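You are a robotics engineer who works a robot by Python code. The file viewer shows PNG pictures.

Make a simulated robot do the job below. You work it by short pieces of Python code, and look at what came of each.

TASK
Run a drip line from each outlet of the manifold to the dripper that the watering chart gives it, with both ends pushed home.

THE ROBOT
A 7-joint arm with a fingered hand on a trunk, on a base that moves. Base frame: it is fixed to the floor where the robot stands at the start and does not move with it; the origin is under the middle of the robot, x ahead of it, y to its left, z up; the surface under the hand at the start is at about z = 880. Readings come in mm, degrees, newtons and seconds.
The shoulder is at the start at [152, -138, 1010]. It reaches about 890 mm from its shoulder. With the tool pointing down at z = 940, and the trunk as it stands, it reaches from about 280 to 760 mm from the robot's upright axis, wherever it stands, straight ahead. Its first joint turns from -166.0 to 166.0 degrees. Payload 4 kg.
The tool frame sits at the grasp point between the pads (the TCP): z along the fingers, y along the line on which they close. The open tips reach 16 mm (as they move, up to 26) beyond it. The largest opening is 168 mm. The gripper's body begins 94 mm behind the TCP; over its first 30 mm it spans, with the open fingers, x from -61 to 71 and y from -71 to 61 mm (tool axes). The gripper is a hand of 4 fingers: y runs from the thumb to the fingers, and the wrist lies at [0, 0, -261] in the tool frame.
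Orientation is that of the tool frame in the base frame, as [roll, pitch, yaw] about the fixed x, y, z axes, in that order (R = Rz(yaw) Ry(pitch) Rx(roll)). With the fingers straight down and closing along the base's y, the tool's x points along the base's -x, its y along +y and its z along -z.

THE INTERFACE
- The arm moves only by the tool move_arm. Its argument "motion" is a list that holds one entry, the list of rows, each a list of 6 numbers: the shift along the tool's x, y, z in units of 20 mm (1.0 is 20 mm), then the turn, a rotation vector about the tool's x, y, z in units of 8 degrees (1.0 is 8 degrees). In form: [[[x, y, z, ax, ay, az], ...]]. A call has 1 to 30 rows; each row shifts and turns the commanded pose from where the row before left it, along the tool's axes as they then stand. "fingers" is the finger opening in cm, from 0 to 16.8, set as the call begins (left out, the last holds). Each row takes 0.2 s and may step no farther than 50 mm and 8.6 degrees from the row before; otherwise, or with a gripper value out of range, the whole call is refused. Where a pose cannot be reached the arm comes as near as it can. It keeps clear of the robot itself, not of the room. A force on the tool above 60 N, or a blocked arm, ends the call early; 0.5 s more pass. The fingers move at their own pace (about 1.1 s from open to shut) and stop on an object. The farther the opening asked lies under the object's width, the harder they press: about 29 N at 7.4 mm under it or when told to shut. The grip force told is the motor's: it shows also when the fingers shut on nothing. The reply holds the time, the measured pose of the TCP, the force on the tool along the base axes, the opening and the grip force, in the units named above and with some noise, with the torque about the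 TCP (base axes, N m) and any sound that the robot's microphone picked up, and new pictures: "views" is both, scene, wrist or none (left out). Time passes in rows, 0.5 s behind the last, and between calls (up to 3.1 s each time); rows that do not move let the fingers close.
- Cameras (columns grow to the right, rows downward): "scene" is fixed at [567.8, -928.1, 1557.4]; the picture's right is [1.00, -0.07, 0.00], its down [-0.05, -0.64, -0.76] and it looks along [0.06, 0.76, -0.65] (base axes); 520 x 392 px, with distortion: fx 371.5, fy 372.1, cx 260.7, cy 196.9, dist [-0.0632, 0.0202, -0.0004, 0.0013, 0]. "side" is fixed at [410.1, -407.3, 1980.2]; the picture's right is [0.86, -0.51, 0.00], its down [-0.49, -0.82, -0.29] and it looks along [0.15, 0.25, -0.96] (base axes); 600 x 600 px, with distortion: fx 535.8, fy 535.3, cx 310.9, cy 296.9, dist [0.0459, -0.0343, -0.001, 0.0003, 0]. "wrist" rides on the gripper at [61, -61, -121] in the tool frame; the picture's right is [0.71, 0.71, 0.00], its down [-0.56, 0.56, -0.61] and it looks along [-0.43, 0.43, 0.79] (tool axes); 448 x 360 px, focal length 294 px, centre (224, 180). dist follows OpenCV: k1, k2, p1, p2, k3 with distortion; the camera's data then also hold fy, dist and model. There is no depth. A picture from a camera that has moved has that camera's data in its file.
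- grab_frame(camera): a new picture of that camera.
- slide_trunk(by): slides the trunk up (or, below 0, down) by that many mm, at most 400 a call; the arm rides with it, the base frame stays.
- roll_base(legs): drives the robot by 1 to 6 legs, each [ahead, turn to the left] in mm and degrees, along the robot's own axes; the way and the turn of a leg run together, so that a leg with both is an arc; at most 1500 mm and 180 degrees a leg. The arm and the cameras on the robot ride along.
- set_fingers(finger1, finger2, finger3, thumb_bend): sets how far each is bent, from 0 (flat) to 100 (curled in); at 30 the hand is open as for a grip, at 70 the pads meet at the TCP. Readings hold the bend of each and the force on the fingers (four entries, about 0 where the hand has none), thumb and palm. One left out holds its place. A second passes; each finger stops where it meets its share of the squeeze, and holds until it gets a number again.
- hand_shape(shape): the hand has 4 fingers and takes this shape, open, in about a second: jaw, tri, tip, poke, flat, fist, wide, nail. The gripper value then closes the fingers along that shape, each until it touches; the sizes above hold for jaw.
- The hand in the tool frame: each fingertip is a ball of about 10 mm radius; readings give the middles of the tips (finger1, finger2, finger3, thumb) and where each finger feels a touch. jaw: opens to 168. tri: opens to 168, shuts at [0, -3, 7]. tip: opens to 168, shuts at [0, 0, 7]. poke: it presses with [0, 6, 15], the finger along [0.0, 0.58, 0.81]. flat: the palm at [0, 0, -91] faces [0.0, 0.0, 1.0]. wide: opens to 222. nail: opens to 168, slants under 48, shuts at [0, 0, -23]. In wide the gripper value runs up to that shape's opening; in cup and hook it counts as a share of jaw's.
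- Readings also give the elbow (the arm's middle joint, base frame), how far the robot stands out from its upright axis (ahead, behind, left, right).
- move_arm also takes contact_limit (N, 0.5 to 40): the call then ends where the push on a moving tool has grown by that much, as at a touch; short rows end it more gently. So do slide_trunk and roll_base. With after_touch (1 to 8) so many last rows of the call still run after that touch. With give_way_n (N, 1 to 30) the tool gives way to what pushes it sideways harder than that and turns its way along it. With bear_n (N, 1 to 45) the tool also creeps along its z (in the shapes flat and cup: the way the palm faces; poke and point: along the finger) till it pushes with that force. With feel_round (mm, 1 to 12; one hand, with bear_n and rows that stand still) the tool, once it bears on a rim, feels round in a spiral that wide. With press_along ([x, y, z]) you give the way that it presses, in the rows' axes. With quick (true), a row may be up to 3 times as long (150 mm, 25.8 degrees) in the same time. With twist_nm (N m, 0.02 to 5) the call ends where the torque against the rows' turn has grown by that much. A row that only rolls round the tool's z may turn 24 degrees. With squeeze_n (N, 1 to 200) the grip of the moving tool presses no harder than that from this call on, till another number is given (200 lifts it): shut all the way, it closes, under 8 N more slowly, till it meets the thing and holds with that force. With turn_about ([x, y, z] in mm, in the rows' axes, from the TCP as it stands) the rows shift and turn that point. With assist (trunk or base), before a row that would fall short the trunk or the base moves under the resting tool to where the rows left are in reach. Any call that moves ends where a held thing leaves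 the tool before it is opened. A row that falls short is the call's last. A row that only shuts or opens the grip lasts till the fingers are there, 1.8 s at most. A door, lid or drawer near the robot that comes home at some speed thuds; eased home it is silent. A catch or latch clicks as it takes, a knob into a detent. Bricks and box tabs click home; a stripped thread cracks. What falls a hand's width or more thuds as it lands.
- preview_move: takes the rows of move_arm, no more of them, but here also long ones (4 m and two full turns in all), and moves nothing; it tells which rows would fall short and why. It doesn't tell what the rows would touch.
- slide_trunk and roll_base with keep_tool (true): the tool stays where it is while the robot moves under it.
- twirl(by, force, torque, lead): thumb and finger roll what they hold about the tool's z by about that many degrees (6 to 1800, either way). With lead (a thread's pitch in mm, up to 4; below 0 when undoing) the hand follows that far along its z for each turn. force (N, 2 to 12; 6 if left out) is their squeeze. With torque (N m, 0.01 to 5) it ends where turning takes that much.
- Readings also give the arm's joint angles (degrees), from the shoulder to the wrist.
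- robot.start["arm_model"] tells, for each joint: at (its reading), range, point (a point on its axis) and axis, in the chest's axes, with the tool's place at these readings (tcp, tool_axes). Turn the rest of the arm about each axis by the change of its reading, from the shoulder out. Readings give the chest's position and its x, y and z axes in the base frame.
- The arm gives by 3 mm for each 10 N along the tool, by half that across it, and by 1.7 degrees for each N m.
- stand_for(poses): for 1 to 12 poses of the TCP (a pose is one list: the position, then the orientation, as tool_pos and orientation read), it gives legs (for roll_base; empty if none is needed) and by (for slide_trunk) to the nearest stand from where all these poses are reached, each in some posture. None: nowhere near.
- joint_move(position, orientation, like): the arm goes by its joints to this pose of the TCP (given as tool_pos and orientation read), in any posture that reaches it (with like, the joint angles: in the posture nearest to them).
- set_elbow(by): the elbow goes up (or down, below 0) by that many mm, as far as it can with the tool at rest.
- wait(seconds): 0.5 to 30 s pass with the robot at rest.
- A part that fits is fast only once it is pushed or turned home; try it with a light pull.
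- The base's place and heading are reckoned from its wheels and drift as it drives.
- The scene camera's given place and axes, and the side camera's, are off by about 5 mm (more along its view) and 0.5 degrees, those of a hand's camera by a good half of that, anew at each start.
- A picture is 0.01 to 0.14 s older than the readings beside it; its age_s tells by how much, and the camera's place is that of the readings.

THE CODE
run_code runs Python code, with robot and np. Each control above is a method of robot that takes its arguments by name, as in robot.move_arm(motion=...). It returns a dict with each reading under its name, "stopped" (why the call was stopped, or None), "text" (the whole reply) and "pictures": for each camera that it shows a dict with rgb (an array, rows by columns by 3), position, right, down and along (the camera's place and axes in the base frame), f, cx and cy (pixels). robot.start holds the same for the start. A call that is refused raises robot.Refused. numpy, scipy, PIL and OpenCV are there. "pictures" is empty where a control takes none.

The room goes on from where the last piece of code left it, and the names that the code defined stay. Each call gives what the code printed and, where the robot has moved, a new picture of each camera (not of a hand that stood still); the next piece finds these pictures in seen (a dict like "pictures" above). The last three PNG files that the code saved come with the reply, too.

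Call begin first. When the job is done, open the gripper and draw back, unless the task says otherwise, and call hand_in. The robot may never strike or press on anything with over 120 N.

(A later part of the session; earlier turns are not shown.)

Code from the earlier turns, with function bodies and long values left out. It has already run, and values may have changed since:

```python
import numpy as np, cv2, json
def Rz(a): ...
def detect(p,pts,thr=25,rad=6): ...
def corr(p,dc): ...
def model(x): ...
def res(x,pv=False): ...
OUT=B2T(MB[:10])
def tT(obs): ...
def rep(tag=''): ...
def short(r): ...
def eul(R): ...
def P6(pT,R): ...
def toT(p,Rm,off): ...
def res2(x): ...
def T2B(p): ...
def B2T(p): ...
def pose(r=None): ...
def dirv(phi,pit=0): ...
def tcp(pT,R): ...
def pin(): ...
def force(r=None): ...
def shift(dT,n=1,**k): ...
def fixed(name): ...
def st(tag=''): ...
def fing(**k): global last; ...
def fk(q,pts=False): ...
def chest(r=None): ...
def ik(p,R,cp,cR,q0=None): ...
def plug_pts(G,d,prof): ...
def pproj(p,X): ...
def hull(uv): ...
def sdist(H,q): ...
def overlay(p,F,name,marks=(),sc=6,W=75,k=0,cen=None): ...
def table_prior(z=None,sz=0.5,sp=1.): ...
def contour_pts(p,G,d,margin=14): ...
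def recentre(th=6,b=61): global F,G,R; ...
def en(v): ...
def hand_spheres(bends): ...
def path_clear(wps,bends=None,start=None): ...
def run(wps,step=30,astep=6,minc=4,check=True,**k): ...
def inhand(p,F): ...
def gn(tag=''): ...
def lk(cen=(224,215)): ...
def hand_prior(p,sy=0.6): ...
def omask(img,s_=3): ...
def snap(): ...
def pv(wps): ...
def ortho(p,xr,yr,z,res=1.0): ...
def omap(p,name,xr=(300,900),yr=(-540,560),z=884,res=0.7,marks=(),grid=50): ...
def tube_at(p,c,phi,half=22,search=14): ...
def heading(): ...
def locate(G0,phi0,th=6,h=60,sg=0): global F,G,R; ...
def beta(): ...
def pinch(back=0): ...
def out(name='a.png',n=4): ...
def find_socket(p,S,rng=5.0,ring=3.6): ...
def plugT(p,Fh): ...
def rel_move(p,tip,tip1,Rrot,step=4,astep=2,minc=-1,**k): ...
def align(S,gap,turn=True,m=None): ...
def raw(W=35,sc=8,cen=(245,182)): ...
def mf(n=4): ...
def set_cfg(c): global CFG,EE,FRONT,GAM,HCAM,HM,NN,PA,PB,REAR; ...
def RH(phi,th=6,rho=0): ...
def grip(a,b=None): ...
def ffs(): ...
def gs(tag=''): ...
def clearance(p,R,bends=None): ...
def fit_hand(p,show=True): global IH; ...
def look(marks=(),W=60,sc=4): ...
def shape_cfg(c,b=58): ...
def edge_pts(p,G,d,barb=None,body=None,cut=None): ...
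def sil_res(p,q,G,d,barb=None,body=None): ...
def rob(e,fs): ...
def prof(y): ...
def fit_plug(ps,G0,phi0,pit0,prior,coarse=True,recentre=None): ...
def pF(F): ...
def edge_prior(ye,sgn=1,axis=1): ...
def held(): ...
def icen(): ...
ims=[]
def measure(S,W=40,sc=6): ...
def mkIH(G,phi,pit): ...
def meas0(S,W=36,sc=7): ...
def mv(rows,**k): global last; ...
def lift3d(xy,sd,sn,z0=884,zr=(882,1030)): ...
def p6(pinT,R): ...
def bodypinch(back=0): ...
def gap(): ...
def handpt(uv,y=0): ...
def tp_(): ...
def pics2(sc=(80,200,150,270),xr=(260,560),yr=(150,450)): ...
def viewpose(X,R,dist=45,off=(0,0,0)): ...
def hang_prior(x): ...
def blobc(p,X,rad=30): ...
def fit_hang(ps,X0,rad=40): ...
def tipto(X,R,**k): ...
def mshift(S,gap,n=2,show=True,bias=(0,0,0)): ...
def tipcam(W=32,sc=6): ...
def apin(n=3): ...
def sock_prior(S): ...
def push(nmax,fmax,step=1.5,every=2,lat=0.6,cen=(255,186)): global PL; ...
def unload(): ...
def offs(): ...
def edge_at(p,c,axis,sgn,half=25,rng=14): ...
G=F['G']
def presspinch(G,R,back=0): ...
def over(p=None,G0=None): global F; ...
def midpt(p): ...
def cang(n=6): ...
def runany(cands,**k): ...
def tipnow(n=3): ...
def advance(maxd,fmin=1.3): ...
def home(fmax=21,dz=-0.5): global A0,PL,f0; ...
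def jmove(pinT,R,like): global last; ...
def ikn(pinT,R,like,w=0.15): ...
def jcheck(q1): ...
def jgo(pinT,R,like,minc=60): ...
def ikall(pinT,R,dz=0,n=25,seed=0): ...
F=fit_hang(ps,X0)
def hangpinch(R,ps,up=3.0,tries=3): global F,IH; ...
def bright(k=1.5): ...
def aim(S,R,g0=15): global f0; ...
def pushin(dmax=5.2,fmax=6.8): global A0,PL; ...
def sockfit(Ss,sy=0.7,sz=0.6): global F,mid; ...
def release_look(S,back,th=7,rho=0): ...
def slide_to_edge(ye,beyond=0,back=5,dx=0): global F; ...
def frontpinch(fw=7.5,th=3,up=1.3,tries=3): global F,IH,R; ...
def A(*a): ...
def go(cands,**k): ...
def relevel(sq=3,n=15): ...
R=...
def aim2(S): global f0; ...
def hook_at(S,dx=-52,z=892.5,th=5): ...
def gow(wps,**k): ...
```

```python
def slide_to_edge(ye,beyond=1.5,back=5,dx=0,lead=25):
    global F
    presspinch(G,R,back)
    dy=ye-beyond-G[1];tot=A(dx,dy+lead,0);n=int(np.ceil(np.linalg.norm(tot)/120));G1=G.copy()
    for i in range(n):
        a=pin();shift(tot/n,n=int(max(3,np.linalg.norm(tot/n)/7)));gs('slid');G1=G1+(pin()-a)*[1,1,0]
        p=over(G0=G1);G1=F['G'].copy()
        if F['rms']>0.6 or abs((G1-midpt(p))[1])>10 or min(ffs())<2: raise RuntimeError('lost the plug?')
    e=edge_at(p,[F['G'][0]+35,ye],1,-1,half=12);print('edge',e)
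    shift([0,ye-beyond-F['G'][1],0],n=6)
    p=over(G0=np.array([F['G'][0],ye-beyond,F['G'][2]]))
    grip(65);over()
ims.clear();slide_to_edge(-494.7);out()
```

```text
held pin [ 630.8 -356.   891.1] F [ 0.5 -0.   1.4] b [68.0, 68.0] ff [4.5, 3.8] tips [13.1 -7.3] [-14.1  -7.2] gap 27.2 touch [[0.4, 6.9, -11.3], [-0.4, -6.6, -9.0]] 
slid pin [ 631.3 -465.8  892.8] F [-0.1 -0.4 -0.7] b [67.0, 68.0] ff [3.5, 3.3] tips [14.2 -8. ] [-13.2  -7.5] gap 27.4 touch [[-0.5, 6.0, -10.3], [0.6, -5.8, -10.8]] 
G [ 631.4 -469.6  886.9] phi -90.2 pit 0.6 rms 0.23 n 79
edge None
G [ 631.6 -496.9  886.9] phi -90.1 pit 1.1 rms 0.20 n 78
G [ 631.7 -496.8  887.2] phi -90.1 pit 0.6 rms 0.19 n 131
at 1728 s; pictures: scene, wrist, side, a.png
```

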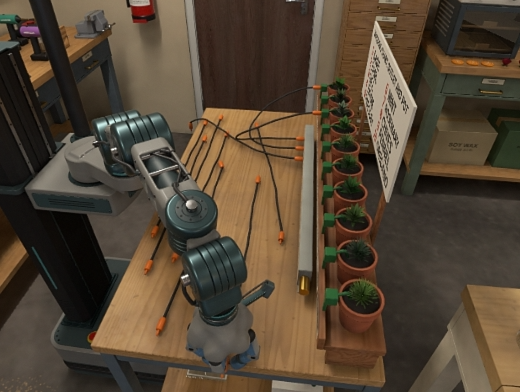

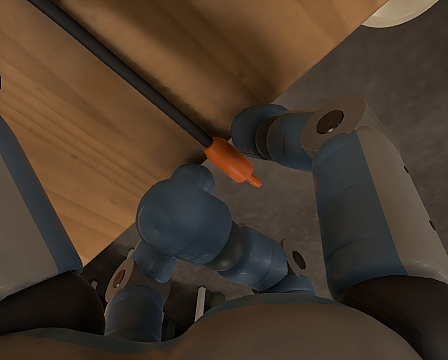

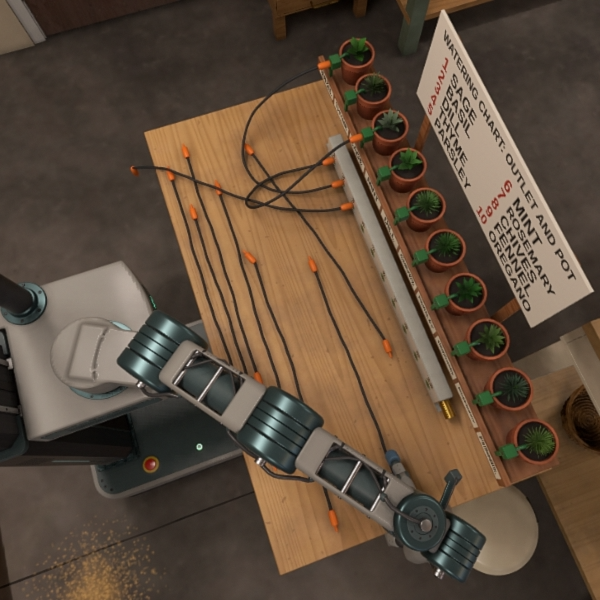

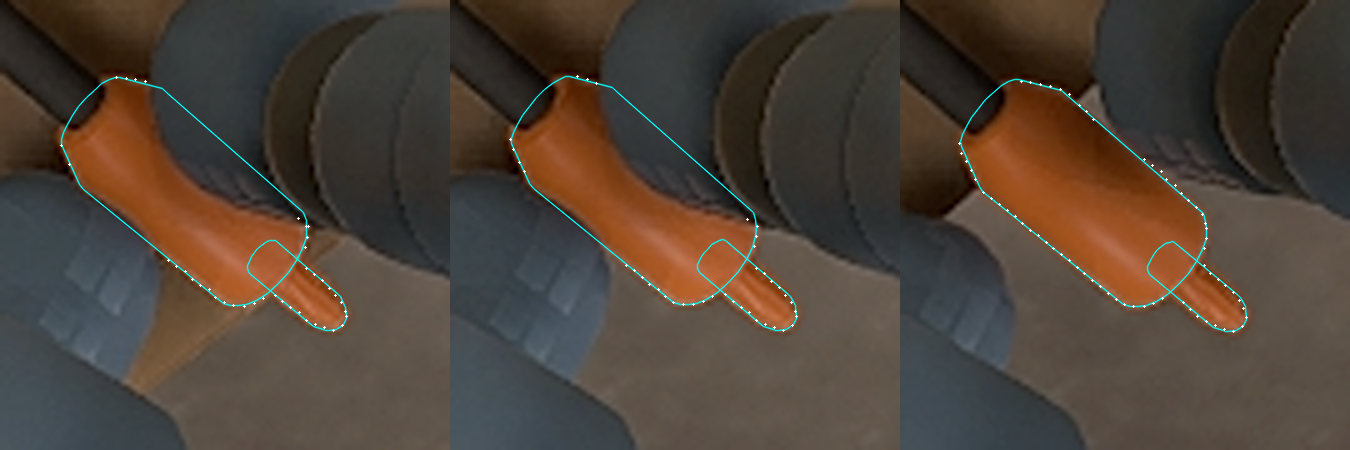

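```python
def peel(x):
    shift([0,-10,0],n=3);shift([0,0,15],n=3);gs();look()
    if min(ffs())<5: raise RuntimeError('weak grip')
    xm=min(x,630)
    go([[(A(x-5,-490,1000),RH(-80,t)),(A(xm-5,-300,1200),RH(-45,t+28))] for t in (12,18,24)],step=25);gs()
    go([[(A(max(min(xm-15,600),520),-60,1400),RH(-10,t)),(A(560,20,1500),RH(0,t+8))] for t in (62,68)],step=25);gs();st();look()
ims.clear();frontpinch(th=5);look();peel(631);out()
```

```text
G [ 632.1 -496.2  886.6] phi -90.0 pit -0.0 rms 0.22 n 134
shut pin [ 632.4 -504.3  885.9] F [-0.   0.1  0.2] b [68.0, 69.0] ff [9.6, 9.7] tips [14.6 -6. ] [-12.7  -5.2] gap 27.3 touch [[0.4, 7.4, -6.1], [0.0, -5.4, -4.7]] 
   contact [up,fwd] [ 0.6 -0.3]
    hand: tip [19.4  0.8 -5.7] yaw -0.2 pit -4.1 above tips 1.3 rms 0.19 n 96
 pin [ 630.6 -513.8  900.9] F [-0.5  0.3 -0.5] b [68.0, 69.0] ff [9.7, 9.8] tips [14.6 -6. ] [-12.7  -5.2] gap 27.3 touch [[0.0, 7.8, -6.0], [0.0, -6.0, -3.7]] 
    hand: tip [19.3  0.8 -5.5] yaw -0.1 pit -3.5 above tips 1.3 rms 0.17 n 97
 pin [ 625.6 -299.3 1202.3] F [0.3 0.2 0.2] b [68.0, 69.0] ff [9.8, 9.7] tips [14.6 -6. ] [-12.7  -5.2] gap 27.3 touch [[-0.2, 7.8, -5.8], [-0.5, -6.4, -3.4]] 
 pin [ 558.2   21.5 1498.4] F [-0.1 -0.1 -0.3] b [68.0, 69.0] ff [9.7, 9.8] tips [14.6 -6. ] [-12.7  -5.2] gap 27.3 touch [[0.9, 7.7, -6.1], [0.4, -6.5, -3.6]] 
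 pin [ 558.2   21.5 1498.4] F [-0.1 -0.1 -0.3] bend [68.0, 100.0, 69.0, 0.0] ff [9.7, 0.1, 9.8, 0.0, 0.0, 0.1] j [6, -3, -34, 60, -31, 82, 29] chest 1091.4  
    hand: tip [19.9  0.8 -5. ] yaw -0.2 pit -1.5 above tips 1.1 rms 0.26 n 64
at 1748 s; pictures: scene, wrist, side, a.png
```

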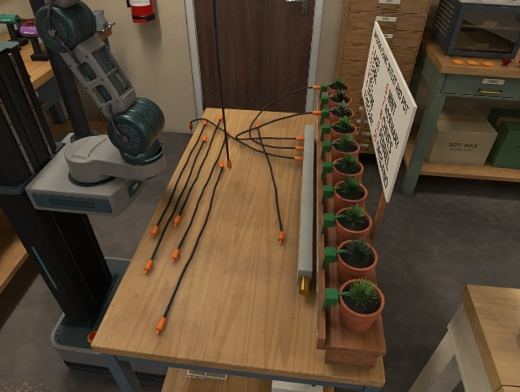

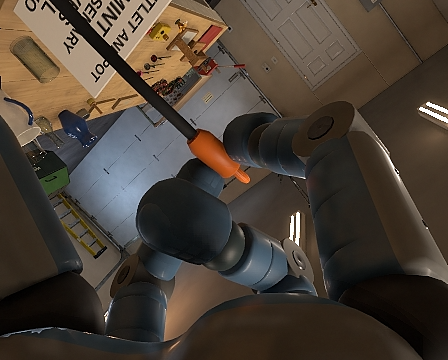

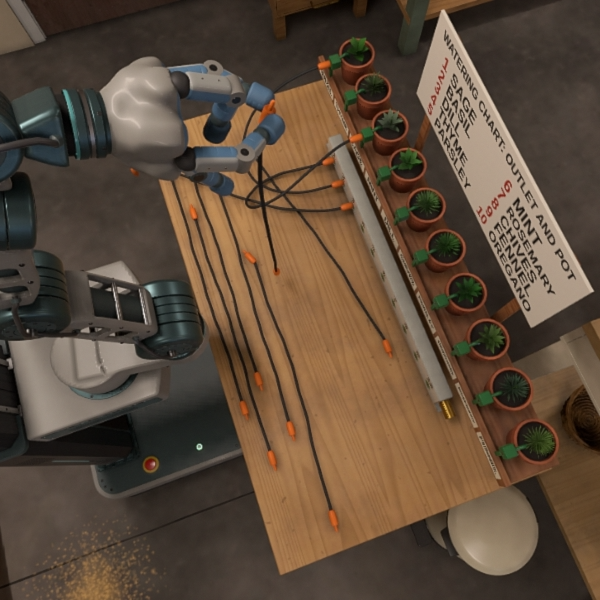

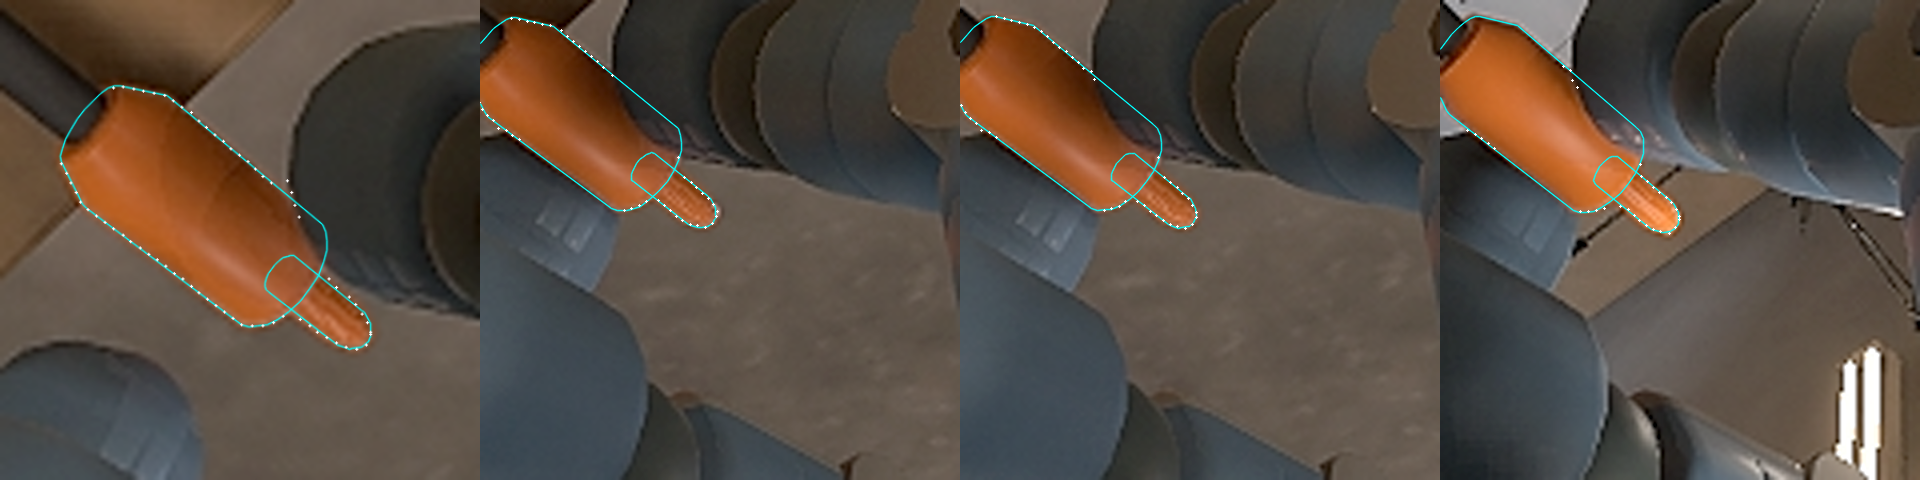

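```python
def drape_front(Yo):
    go([(A(470,200,1495),RH(35,70)),(A(345,360,1490),RH(70,70))],step=20);robot.wait(seconds=2)
    go([[(A(355,375,1320),RH(62,t))] for t in (50,56)],step=15);st()
    go([[(A(440,300,1240),RH(h,t)),(A(510,Yo+50,1120),RH(-20,t-14))] for h,t in ((25,42),(35,42),(35,50))],step=15);st()
    go([[(A(590,Yo-10,1000),RH(-15,t)),(A(660,Yo-8,935),RH(-5,10)),(A(700,Yo,907),RH(0,7))] for t in (20,26)],step=15);gs();st();look()
ims.clear();drape_front(OUT[3][1]);raw(150,2,(224,180));out()
```

```text
pin [ 352.9  374.6 1322.3] F [-0.1 -0.9  0.7] bend [68.0, 100.0, 69.0, 0.0] ff [9.7, 0.1, 9.8, 0.0, 0.0, 0.0] j [-49, 5, -42, 96, -49, 71, 36] chest 1091.2  
 pin [ 508.6  146.3 1120. ] F [-0.8  0.1 -0.2] bend [68.0, 100.0, 69.0, 0.0] ff [9.7, 0.0, 9.7, 0.1, 0.0, 0.0] j [-75, 49, -27, 122, 42, 59, 5] chest 1091.3  
 pin [700.8 100.2 906. ] F [ 0.1  0.4 -1.2] b [68.0, 69.0] ff [10.0, 9.8] tips [14.6 -6. ] [-12.7  -5.2] gap 27.3 touch [[0.6, 7.8, -6.2], [0.4, -5.6, -4.3]] 
 pin [700.8 100.2 906. ] F [ 0.1  0.4 -1.2] bend [68.0, 100.0, 69.0, 0.0] ff [10.0, 0.0, 9.8, 0.0, 0.0, 0.0] j [-34, 34, 20, 110, 0, 44, 1] chest 1091.3  
    hand: tip [20.4  0.3 -4.7] yaw -0.6 pit 1.5 above tips 0.4 rms 0.26 n 94
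at 1775 s; pictures: scene, wrist, side, a.png
```

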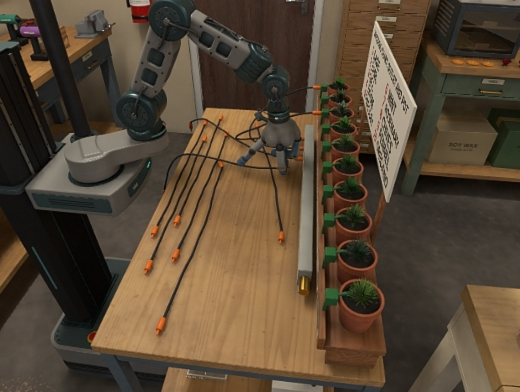

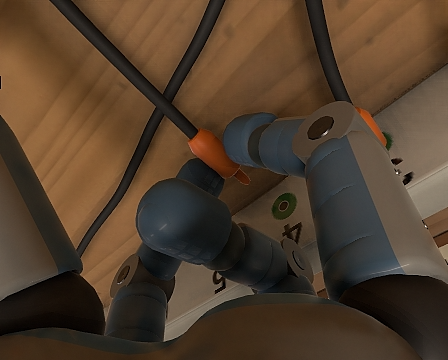

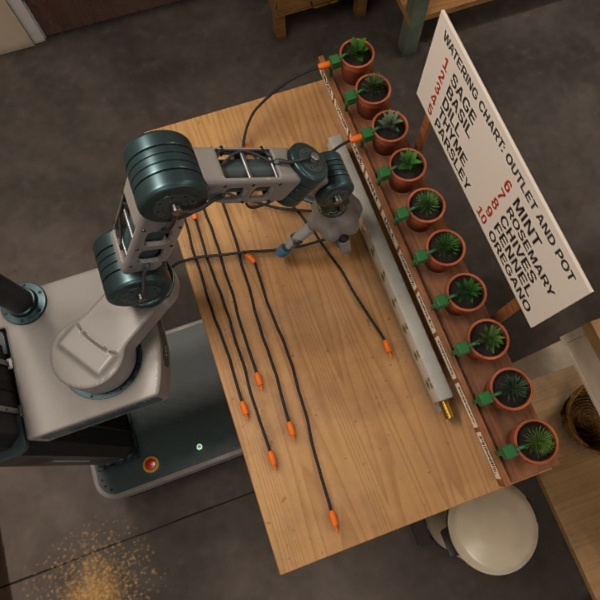

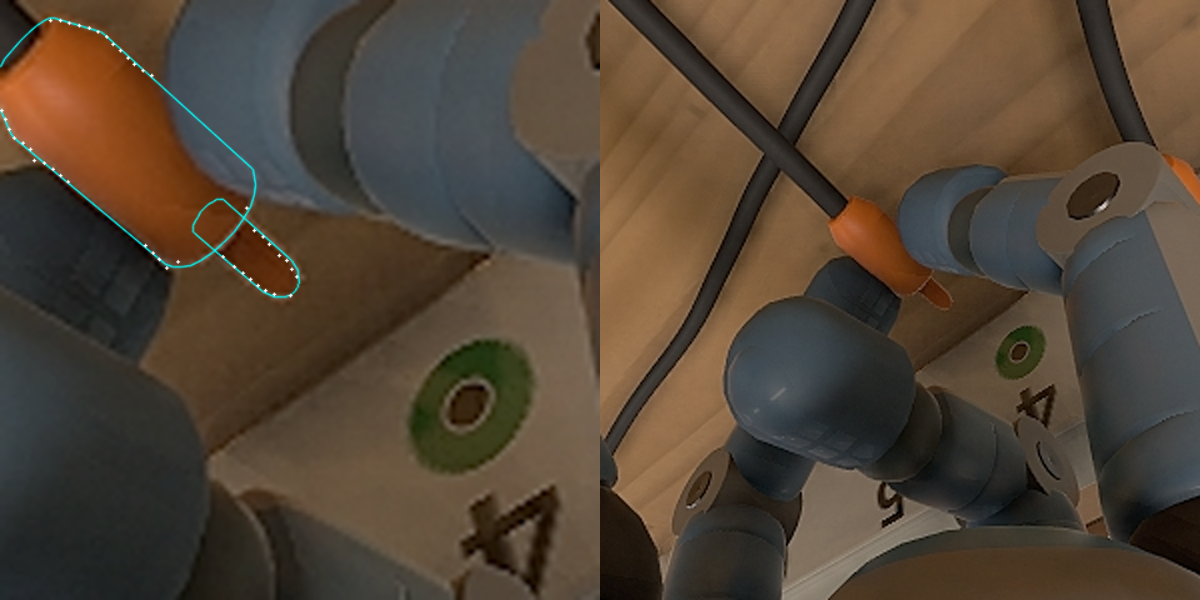

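```python
ims.clear();S=OUT[3]+[2,-0.3,-0.7];R=RH(0,4.5)
go([tipto(S+[-20,0,1],R),tipto(S+[-9,0,0],R)],step=6,minc=0,contact_limit=3);look();ok,dx=aim2(S)
if ok and 2.5<dx<6.5: pushin();release_look(S,18,th=7,rho=0)
bright();out()
```

```text
hand: tip [20.2  0.6 -4.1] yaw -0.5 pit 1.4 above tips 1.0 rms 0.28 n 95
   tip-socket [-9.8  0.8 -1. ] yaw -0.3 pit 5.5 S-model [0.  0.1 0.9] score 26
   tip-socket [-6.7 -0.1  1.2] yaw -0.3 pit 5.5 S-model [ 0.  -0.5 -0.6] score 24
touch False [-0.6 -0.  -0.6] tip-S [4.4 0.6 1.4]
at 1803 s; pictures: scene, wrist, side, a.png
```

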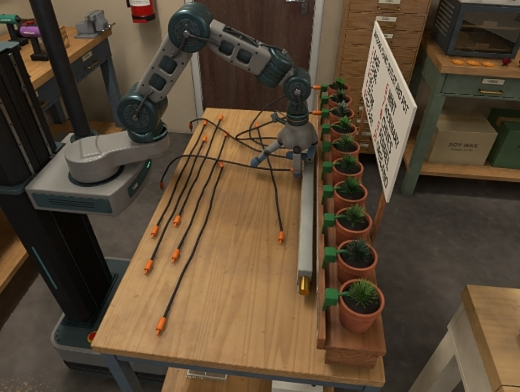

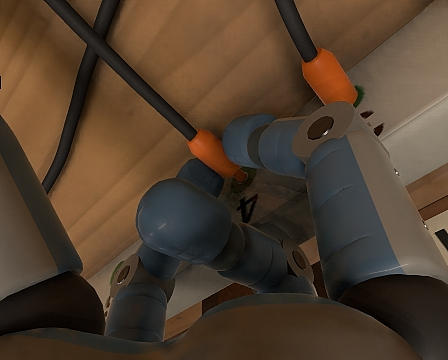

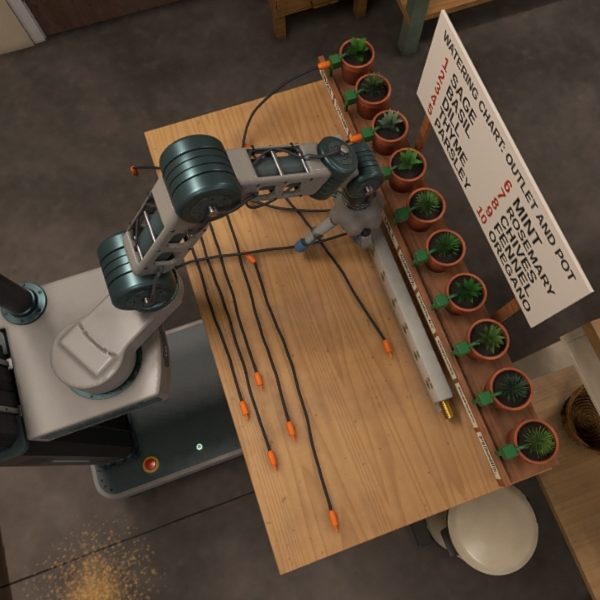

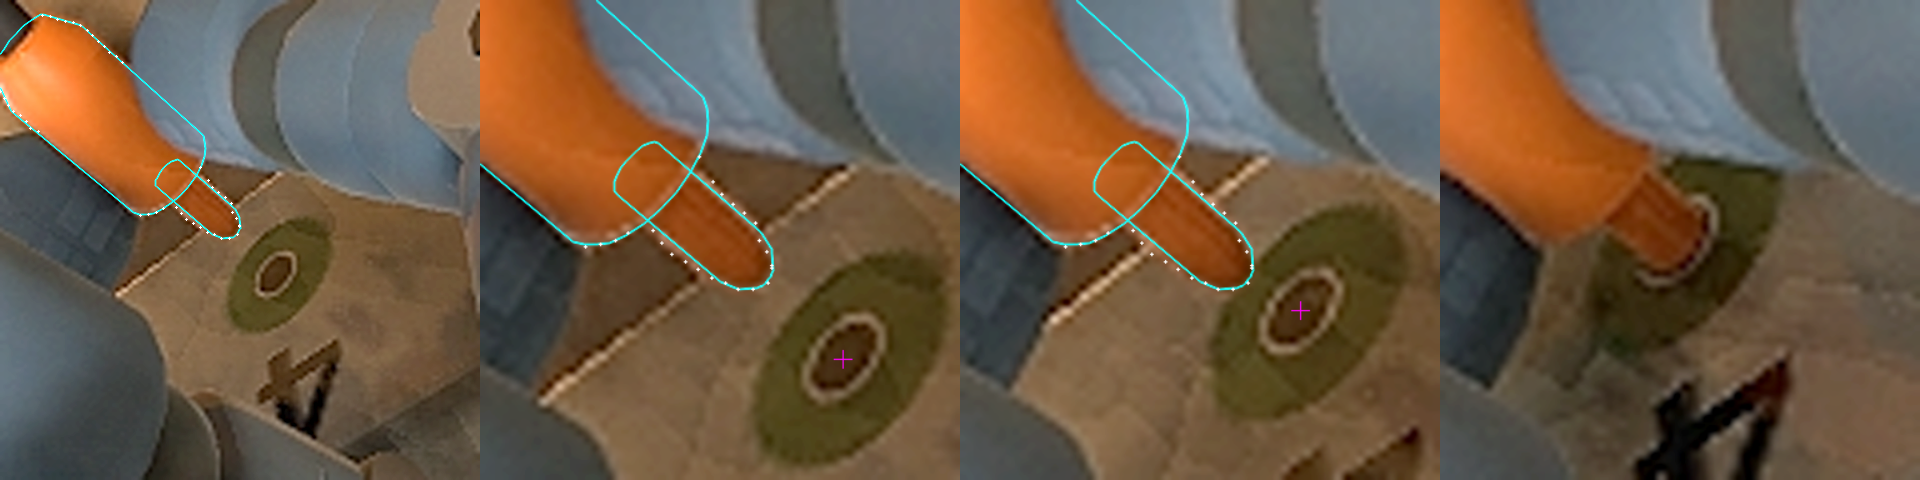

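```python
def finish(S,back,th=7,rho=0):
    pushin();release_look(S,back,th=th,rho=rho)
    e=F['G']-S
    if F['rms']>0.6 or not(-23<e[0]<-13) or abs(e[1])>4 or abs(e[2])>4: raise RuntimeError('plug not as expected %s'%e)
    ok=home();raw(40,5,(255,186));return ok
ims.clear()
try: ok=finish(S,18)
finally: bright();out(n=5)
```

```text
in [0.2 0.1 0.1] F [-2.2 -0.7 -0.5] 26.8
  in [ 1.4 -1.1 -1.7] F [-3.5  0.2 -0.2] 26.8
  in [ 3.3 -1.   0.2] F [-3.7 -0.7 -0.8] 26.8
  in [2.8 0.5 0.1] F [-5.3 -1.2 -0.8] 26.8
  in [3.1 0.5 0.2] F [-6.1 -1.3 -0.8] 26.8
  in [ 4.3 -0.3 -0.5] F [-7.7 -0.3 -0.8] 26.8
G [738.5  99.  904.1] phi -0.7 pit 0.3 rms 0.28 n 107
G-mid [9.6 0.1 0.1]
T pin [718.8  97.9 902.4] F [-0.2  0.3  0.2] b [70.0, 70.0] ff [1.7, 2.1] tips [10.9 -5.9] [-11.3  -5.7] gap 22.2 touch [[5.6, 3.9, -5.9], [4.5, -4.4, -7.2]] 
   0 [ 0.5 -0.3  0.2] F [-4.2  0.3 -0.5] 22.2
   1 [0.6 1.2 0.6] F [-7.1  0.3 -0.3] 22.2
   2 [ 0.9 -0.7 -1.5] F [-9.8  0.5 -0.3] 22.2
   3 [ 1.2 -0.2  1. ] F [-11.1   0.7  -0.5] 22.2
   >> heard: snap
   4 [ 6.2  1.2 -0.3] F [-8.7  0.2 -0.4] 22.2
   5 [ 5.6 -0.6 -1.7] F [-12.5   0.9  -0.6] 22.2
   6 [ 5.7 -0.7 -1.4] F [-14.3   1.3  -0.4] 22.2
unloaded [-1.1  0.5 -0.2]
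SNAPPED
at 1847 s; pictures: scene, wrist, side
```

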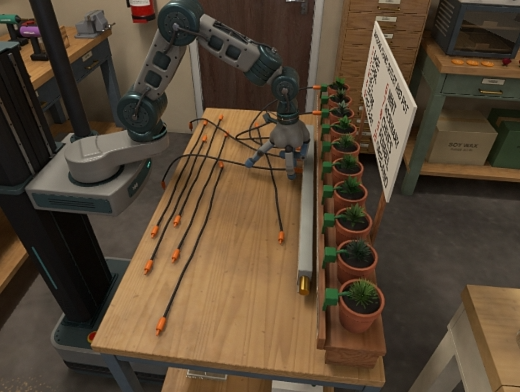

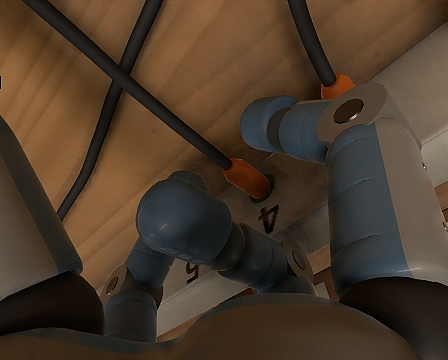

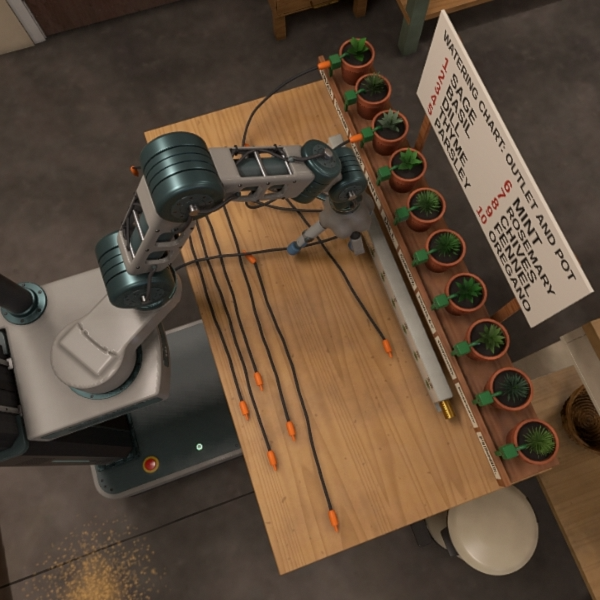

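```python
def hook_at(S,dx=-54,z=892.5,th=5):
    grip(62);R=RH(0,th)
    go([(A(S[0]+dx,S[1],903),R),(A(S[0]+dx,S[1],z),R)],step=5,astep=3,minc=-10,contact_limit=2)
    grip(68);grip(72);gs('hook');raw(80,3,(215,160))
    gow([(A(S[0]+dx-25,S[1],898),R),(A(S[0]+dx-70,S[1],905),RH(0,3))],step=8,contact_limit=4,minc=-10);gs('up');raw(80,3,(215,160))
def drop_hook(P,R):
    gow([(A(P[0],P[1],893),R)],step=8,contact_limit=3,minc=-10);grip(66);grip(60);raw(150,2,(224,180));gow([(A(P[0],P[1],985),R)],step=12,contact_limit=3,minc=-10)
ims.clear();hook_at(OUT[3]+[2,0,0])
gow([(A(560,100,915),RH(0,0)),(A(480,130,918),RH(-10,0)),(A(400,215,918),RH(-30,0)),(A(350,300,915),RH(-35,0)),(A(338,350,912),RH(-38,0))],step=12,contact_limit=3);gs()
drop_hook((338,352),RH(-38,0));out(n=3)
```

```text
hook pin [701.8  97.  890.2] F [-0.1 -0.2 -0.2] b [71.0, 71.0] ff [0.0, 0.0] tips [ 8.1 -5.3] [-9.1 -5. ] gap 17.2 touch None 
up pin [632.2  96.7 906.2] F [-0.1  0.9 -0.2] b [71.0, 71.0] ff [0.1, 0.1] tips [ 8.1 -5.3] [-9.1 -5. ] gap 17.2 touch None 
 pin [337.9 351.1 910.9] F [ 1.1 -0.9 -0.9] b [71.0, 71.0] ff [0.0, 0.0] tips [ 8.1 -5.3] [-9.1 -5. ] gap 17.2 touch None
at 1887 s; pictures: scene, wrist, side, a.png
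```

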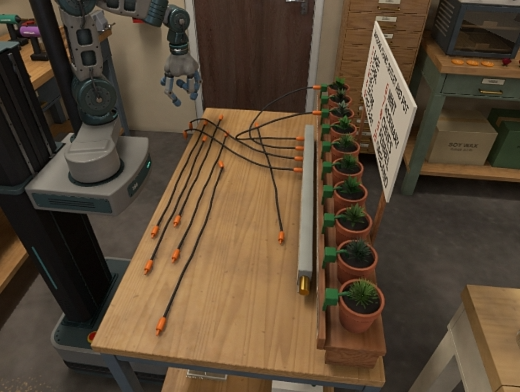

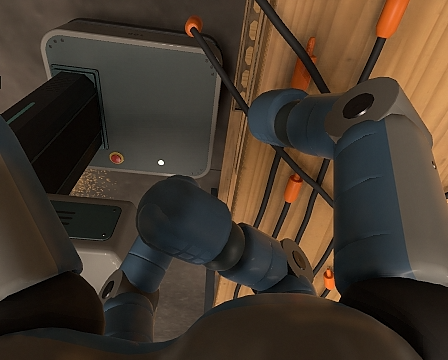

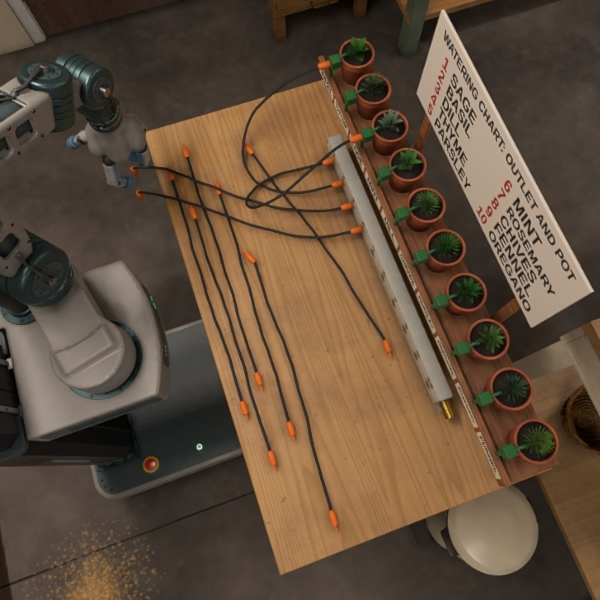

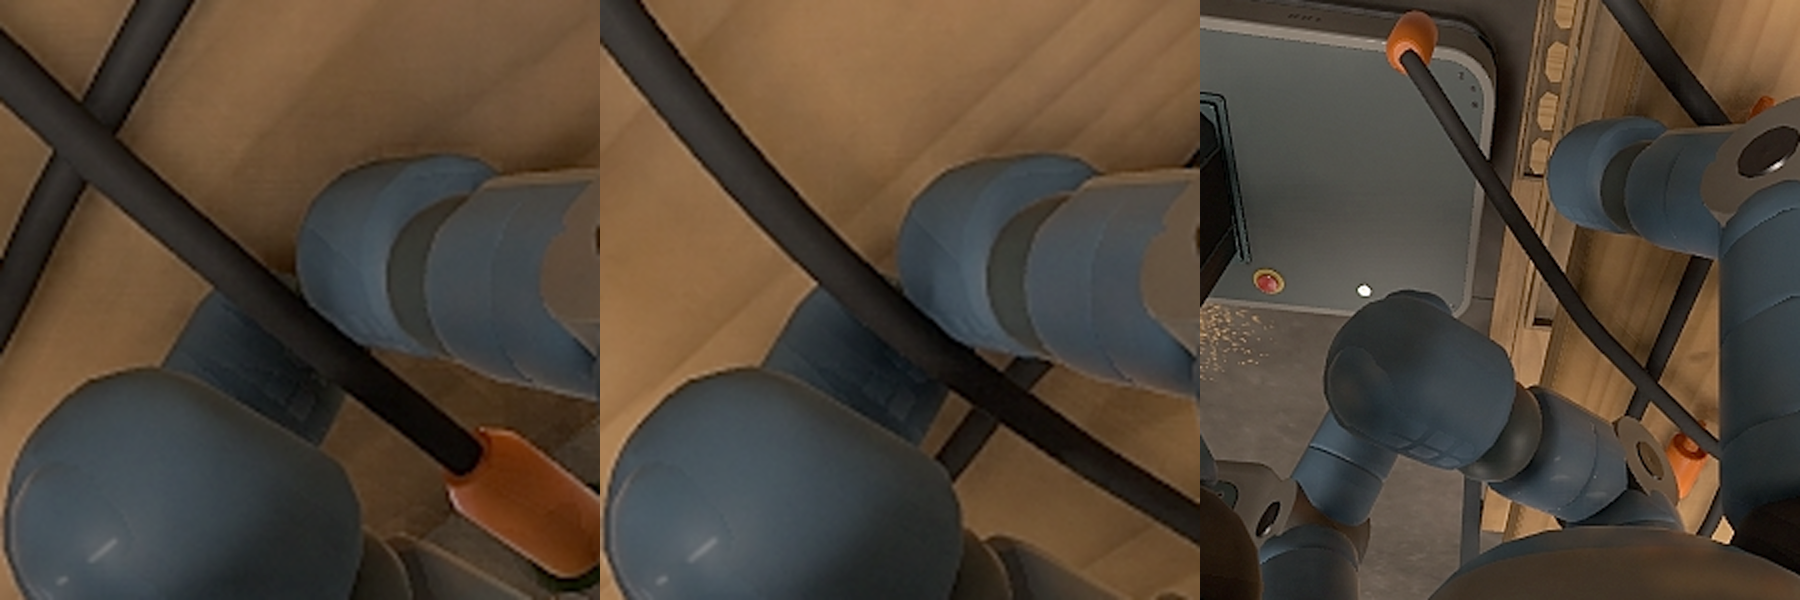

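```python
go([(A(400,300,1100),RH(-30,5)),(A(560,0,1060),RH(-10,5)),(A(712,-160,960),RH(0,6))],step=40);st()
ims.clear();p=snap();F=fit_plug(p,A(711,-160,886.5),-85,0,table_prior(sz=1.5,sp=2));pF(F);ims.append(overlay(p,F,None,sc=3,W=100));out()
grip(72)
for x in (730,735,740): print(x,clearance(tcp(A(x,-160,891),RH(0,6)),RH(0,6)))
```

```text
pin [ 712.8 -159.9  961.4] F [-0.4 -0.3  0.2] bend [60.0, 100.0, 60.0, 0.0] ff [0.0, 0.1, 0.1, 0.0, 0.1, 0.1] j [-19, 50, 26, 88, -6, 61, -26] chest 1090.3  
G [ 713.4 -161.3  884.6] phi -92.2 pit -1.0 rms 0.35 n 115
730 (-6.0, 'f2', 'manifold')
735 (-6.0, 'f2', 'manifold')
740 (-6.0, 'f2', 'manifold')
at 1894 s; pictures: scene, wrist, side, a.png
```

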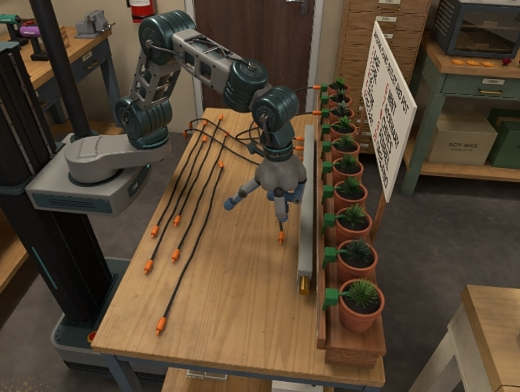

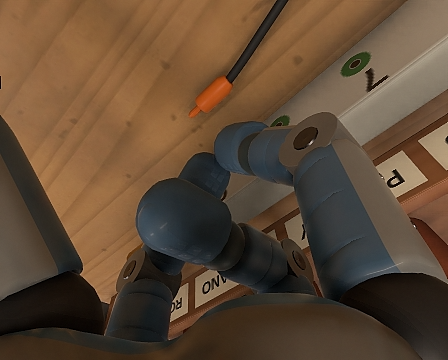

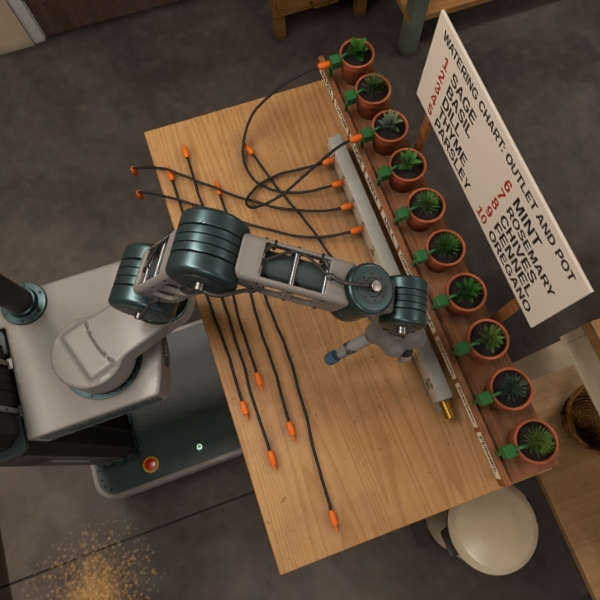

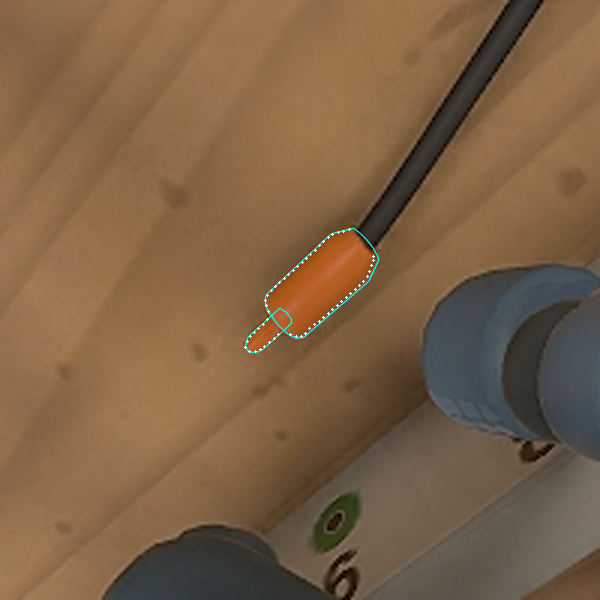

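```python
best=[]
for t in (6,8,10,12,14):
    for z in (892,893.5,895):
        best.append((clearance(tcp(A(731,-158,z),RH(0,t)),RH(0,t)),t,z))
for b in sorted(best,reverse=True)[:6]: print(b)
```

```text
((0.9, 'f2', 'manifold'), 12, 895)
((0.0, 'f2', 'manifold'), 10, 895)
((-0.6, 'f2', 'manifold'), 12, 893.5)
((-0.9, 'f2', 'manifold'), 8, 895)
((-1.5, 'f2', 'manifold'), 10, 893.5)
((-2.0, 'f2', 'manifold'), 6, 895)
at 1894 s; pictures: none, as the robot has not moved
```

```python
R=RH(0,12);ims.clear()
go([(A(730,-157,925),R),(A(730,-157,895),R)],step=6,minc=-3,contact_limit=2);gs();raw(100,2,(224,160))
go([(A(715,-157,895),R),(A(700,-157,893.5),RH(0,8)),(A(655,-150,892.5),RH(0,6))],step=6,minc=-3,contact_limit=3);gs();raw(100,2,(224,160))
go([(A(665,-152,900),RH(0,6)),(A(665,-152,945),RH(0,6))],step=8,minc=-3);raw(100,2,(224,160));out(n=3)
```

```text
pin [ 729.7 -157.1  893.8] F [ 0.5 -0.3  1. ] b [71.0, 71.0] ff [0.1, 0.1] tips [ 8.4 -5.4] [-8.4 -4.7] gap 16.8 touch [[36.0, -0.3, 31.2]] 
 pin [ 652.4 -148.7  892.8] F [ 0.7 -1.1  0.7] b [71.0, 71.0] ff [0.0, 0.1] tips [ 8.4 -5.4] [-8.4 -4.7] gap 16.8 touch None
at 1904 s; pictures: scene, wrist, side, a.png
```

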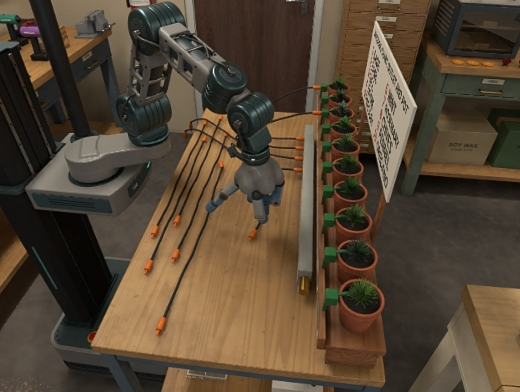

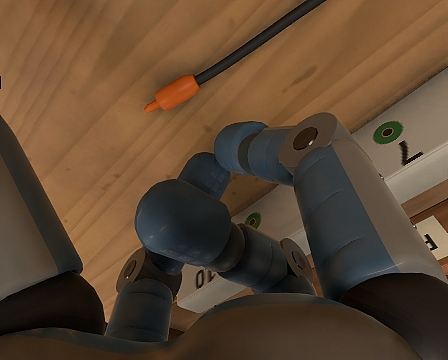

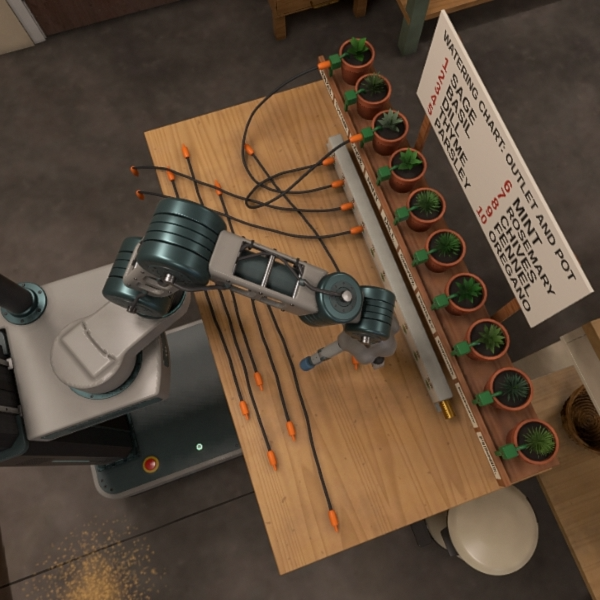

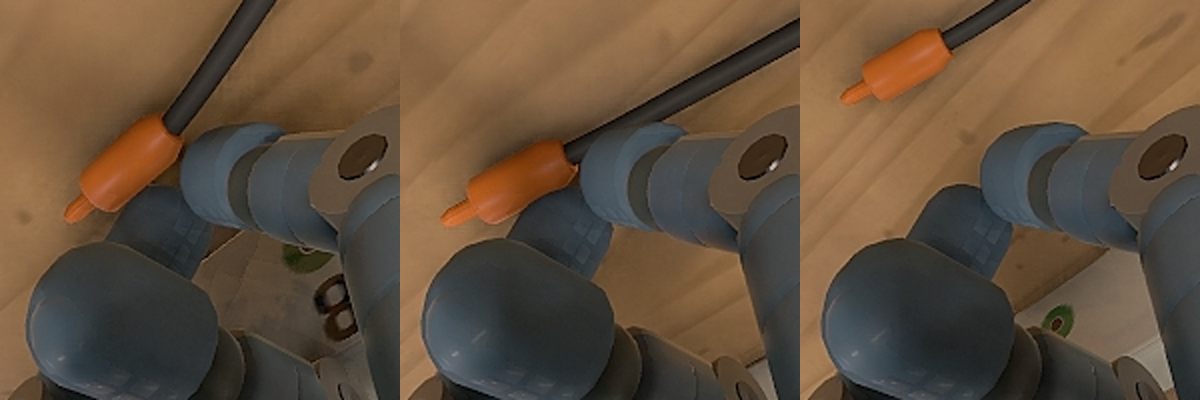

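```python
p=snap();F=fit_plug(p,A(640,-158,886.5),-108,0,table_prior(sz=1.5,sp=2));pF(F)
grip(60);go([(A(640,-158,975),RH(-50,3)),(A(640,-158,960),RH(F['phi'],0))],step=20)
ims.clear();locate(F['G'][:2],F['phi'],th=0,h=55)
presspinch(G,R,5);a=pin()
go([(a+[-5,-50,0],RH(-97,0)),(a+[-7,-100,0],RH(-90,0))],step=7,astep=2,minc=-20);gs();F['phi']=-90
p=over(G0=pin()*[1,1,0]+[0,-5,886.5]);out(n=3)
```

```text
G [ 642.8 -161.2  883.3] phi -105.7 pit -1.0 rms 0.28 n 129
G [ 640.8 -162.2  885.4] phi -106.9 pit -0.9 rms 0.16 n 122
G [ 642.4 -161.   886.1] phi -107.0 pit -0.9 rms 0.20 n 119
held pin [ 644.2 -156.   891.8] F [0.1 0.4 2.3] b [68.0, 68.0] ff [5.4, 5.0] tips [13.3 -8.3] [-13.2  -8. ] gap 26.5 touch [[0.0, 6.8, -11.2], [0.0, -7.2, -10.5]] 
 pin [ 635.6 -256.2  892.3] F [0.  1.4 3.2] b [68.0, 68.0] ff [5.7, 5.7] tips [13.3 -8.3] [-13.2  -8. ] gap 26.5 touch [[0.0, 7.0, -10.7], [0.2, -6.9, -11.0]] 
G [ 634.4 -260.7  886.8] phi -87.9 pit 1.2 rms 0.24 n 75
at 1924 s; pictures: scene, wrist, side, a.png
```

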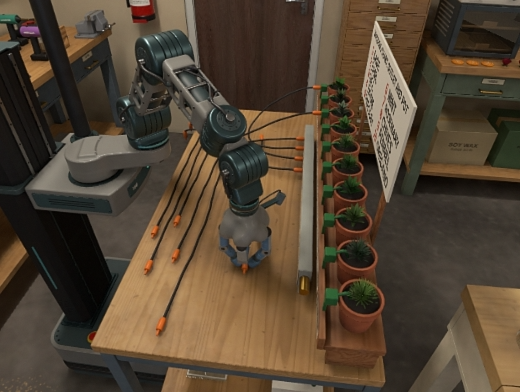

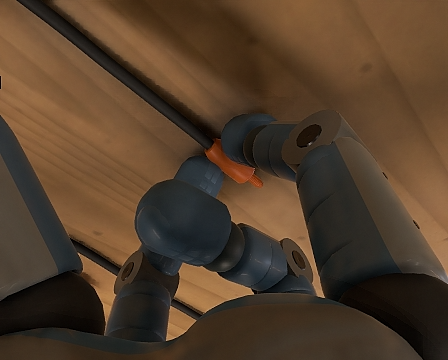

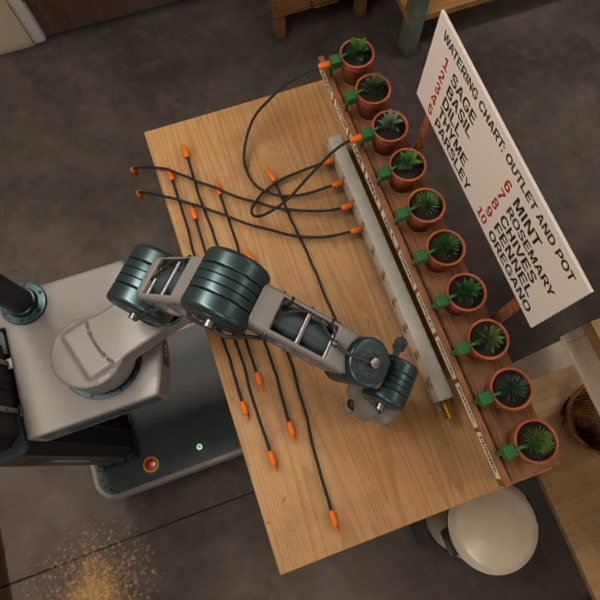

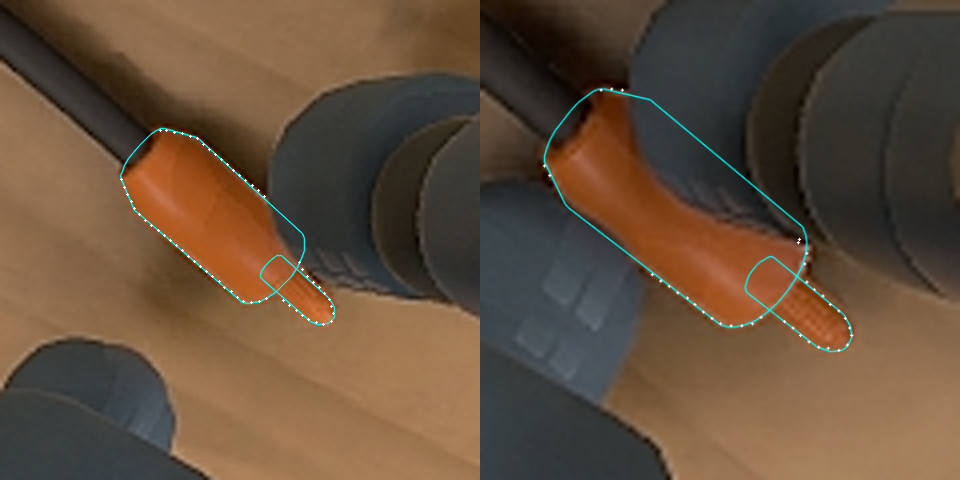

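```python
ims.clear()
for i in range(4):
    shift([0,-40,0],n=6);f=mf(2);print(pin(),f,ffs(),gap()[0])
    ims.append(cv2.resize(omap(fixed('side'),None,xr=(480,780),yr=(60,360),res=0.7),(440,440)))
    if f[1]>3.5 or min(ffs())<2: break
out(n=4);p=over(G0=pin()*[1,1,0]+[0,-5,886.5]);print(F['G']-midpt(p))
```

```text
[ 636.6 -295.8  892. ] [-0.4  2.   2.8] [5.2, 5.6] 26.5
[ 636.2 -336.   893.3] [0.  1.7 2.7] [5.0, 5.0] 26.5
[ 636.8 -375.5  892.4] [-0.2  2.4  3.3] [5.0, 5.3] 26.5
[ 636.9 -415.8  893.2] [-0.   0.2  2.2] [4.6, 4.8] 26.5
G [ 637.5 -421.4  886.8] phi -89.4 pit -0.2 rms 0.20 n 73
[-0.6 -5.6 -4.9]
at 1934 s; pictures: scene, wrist, side, a.png
```

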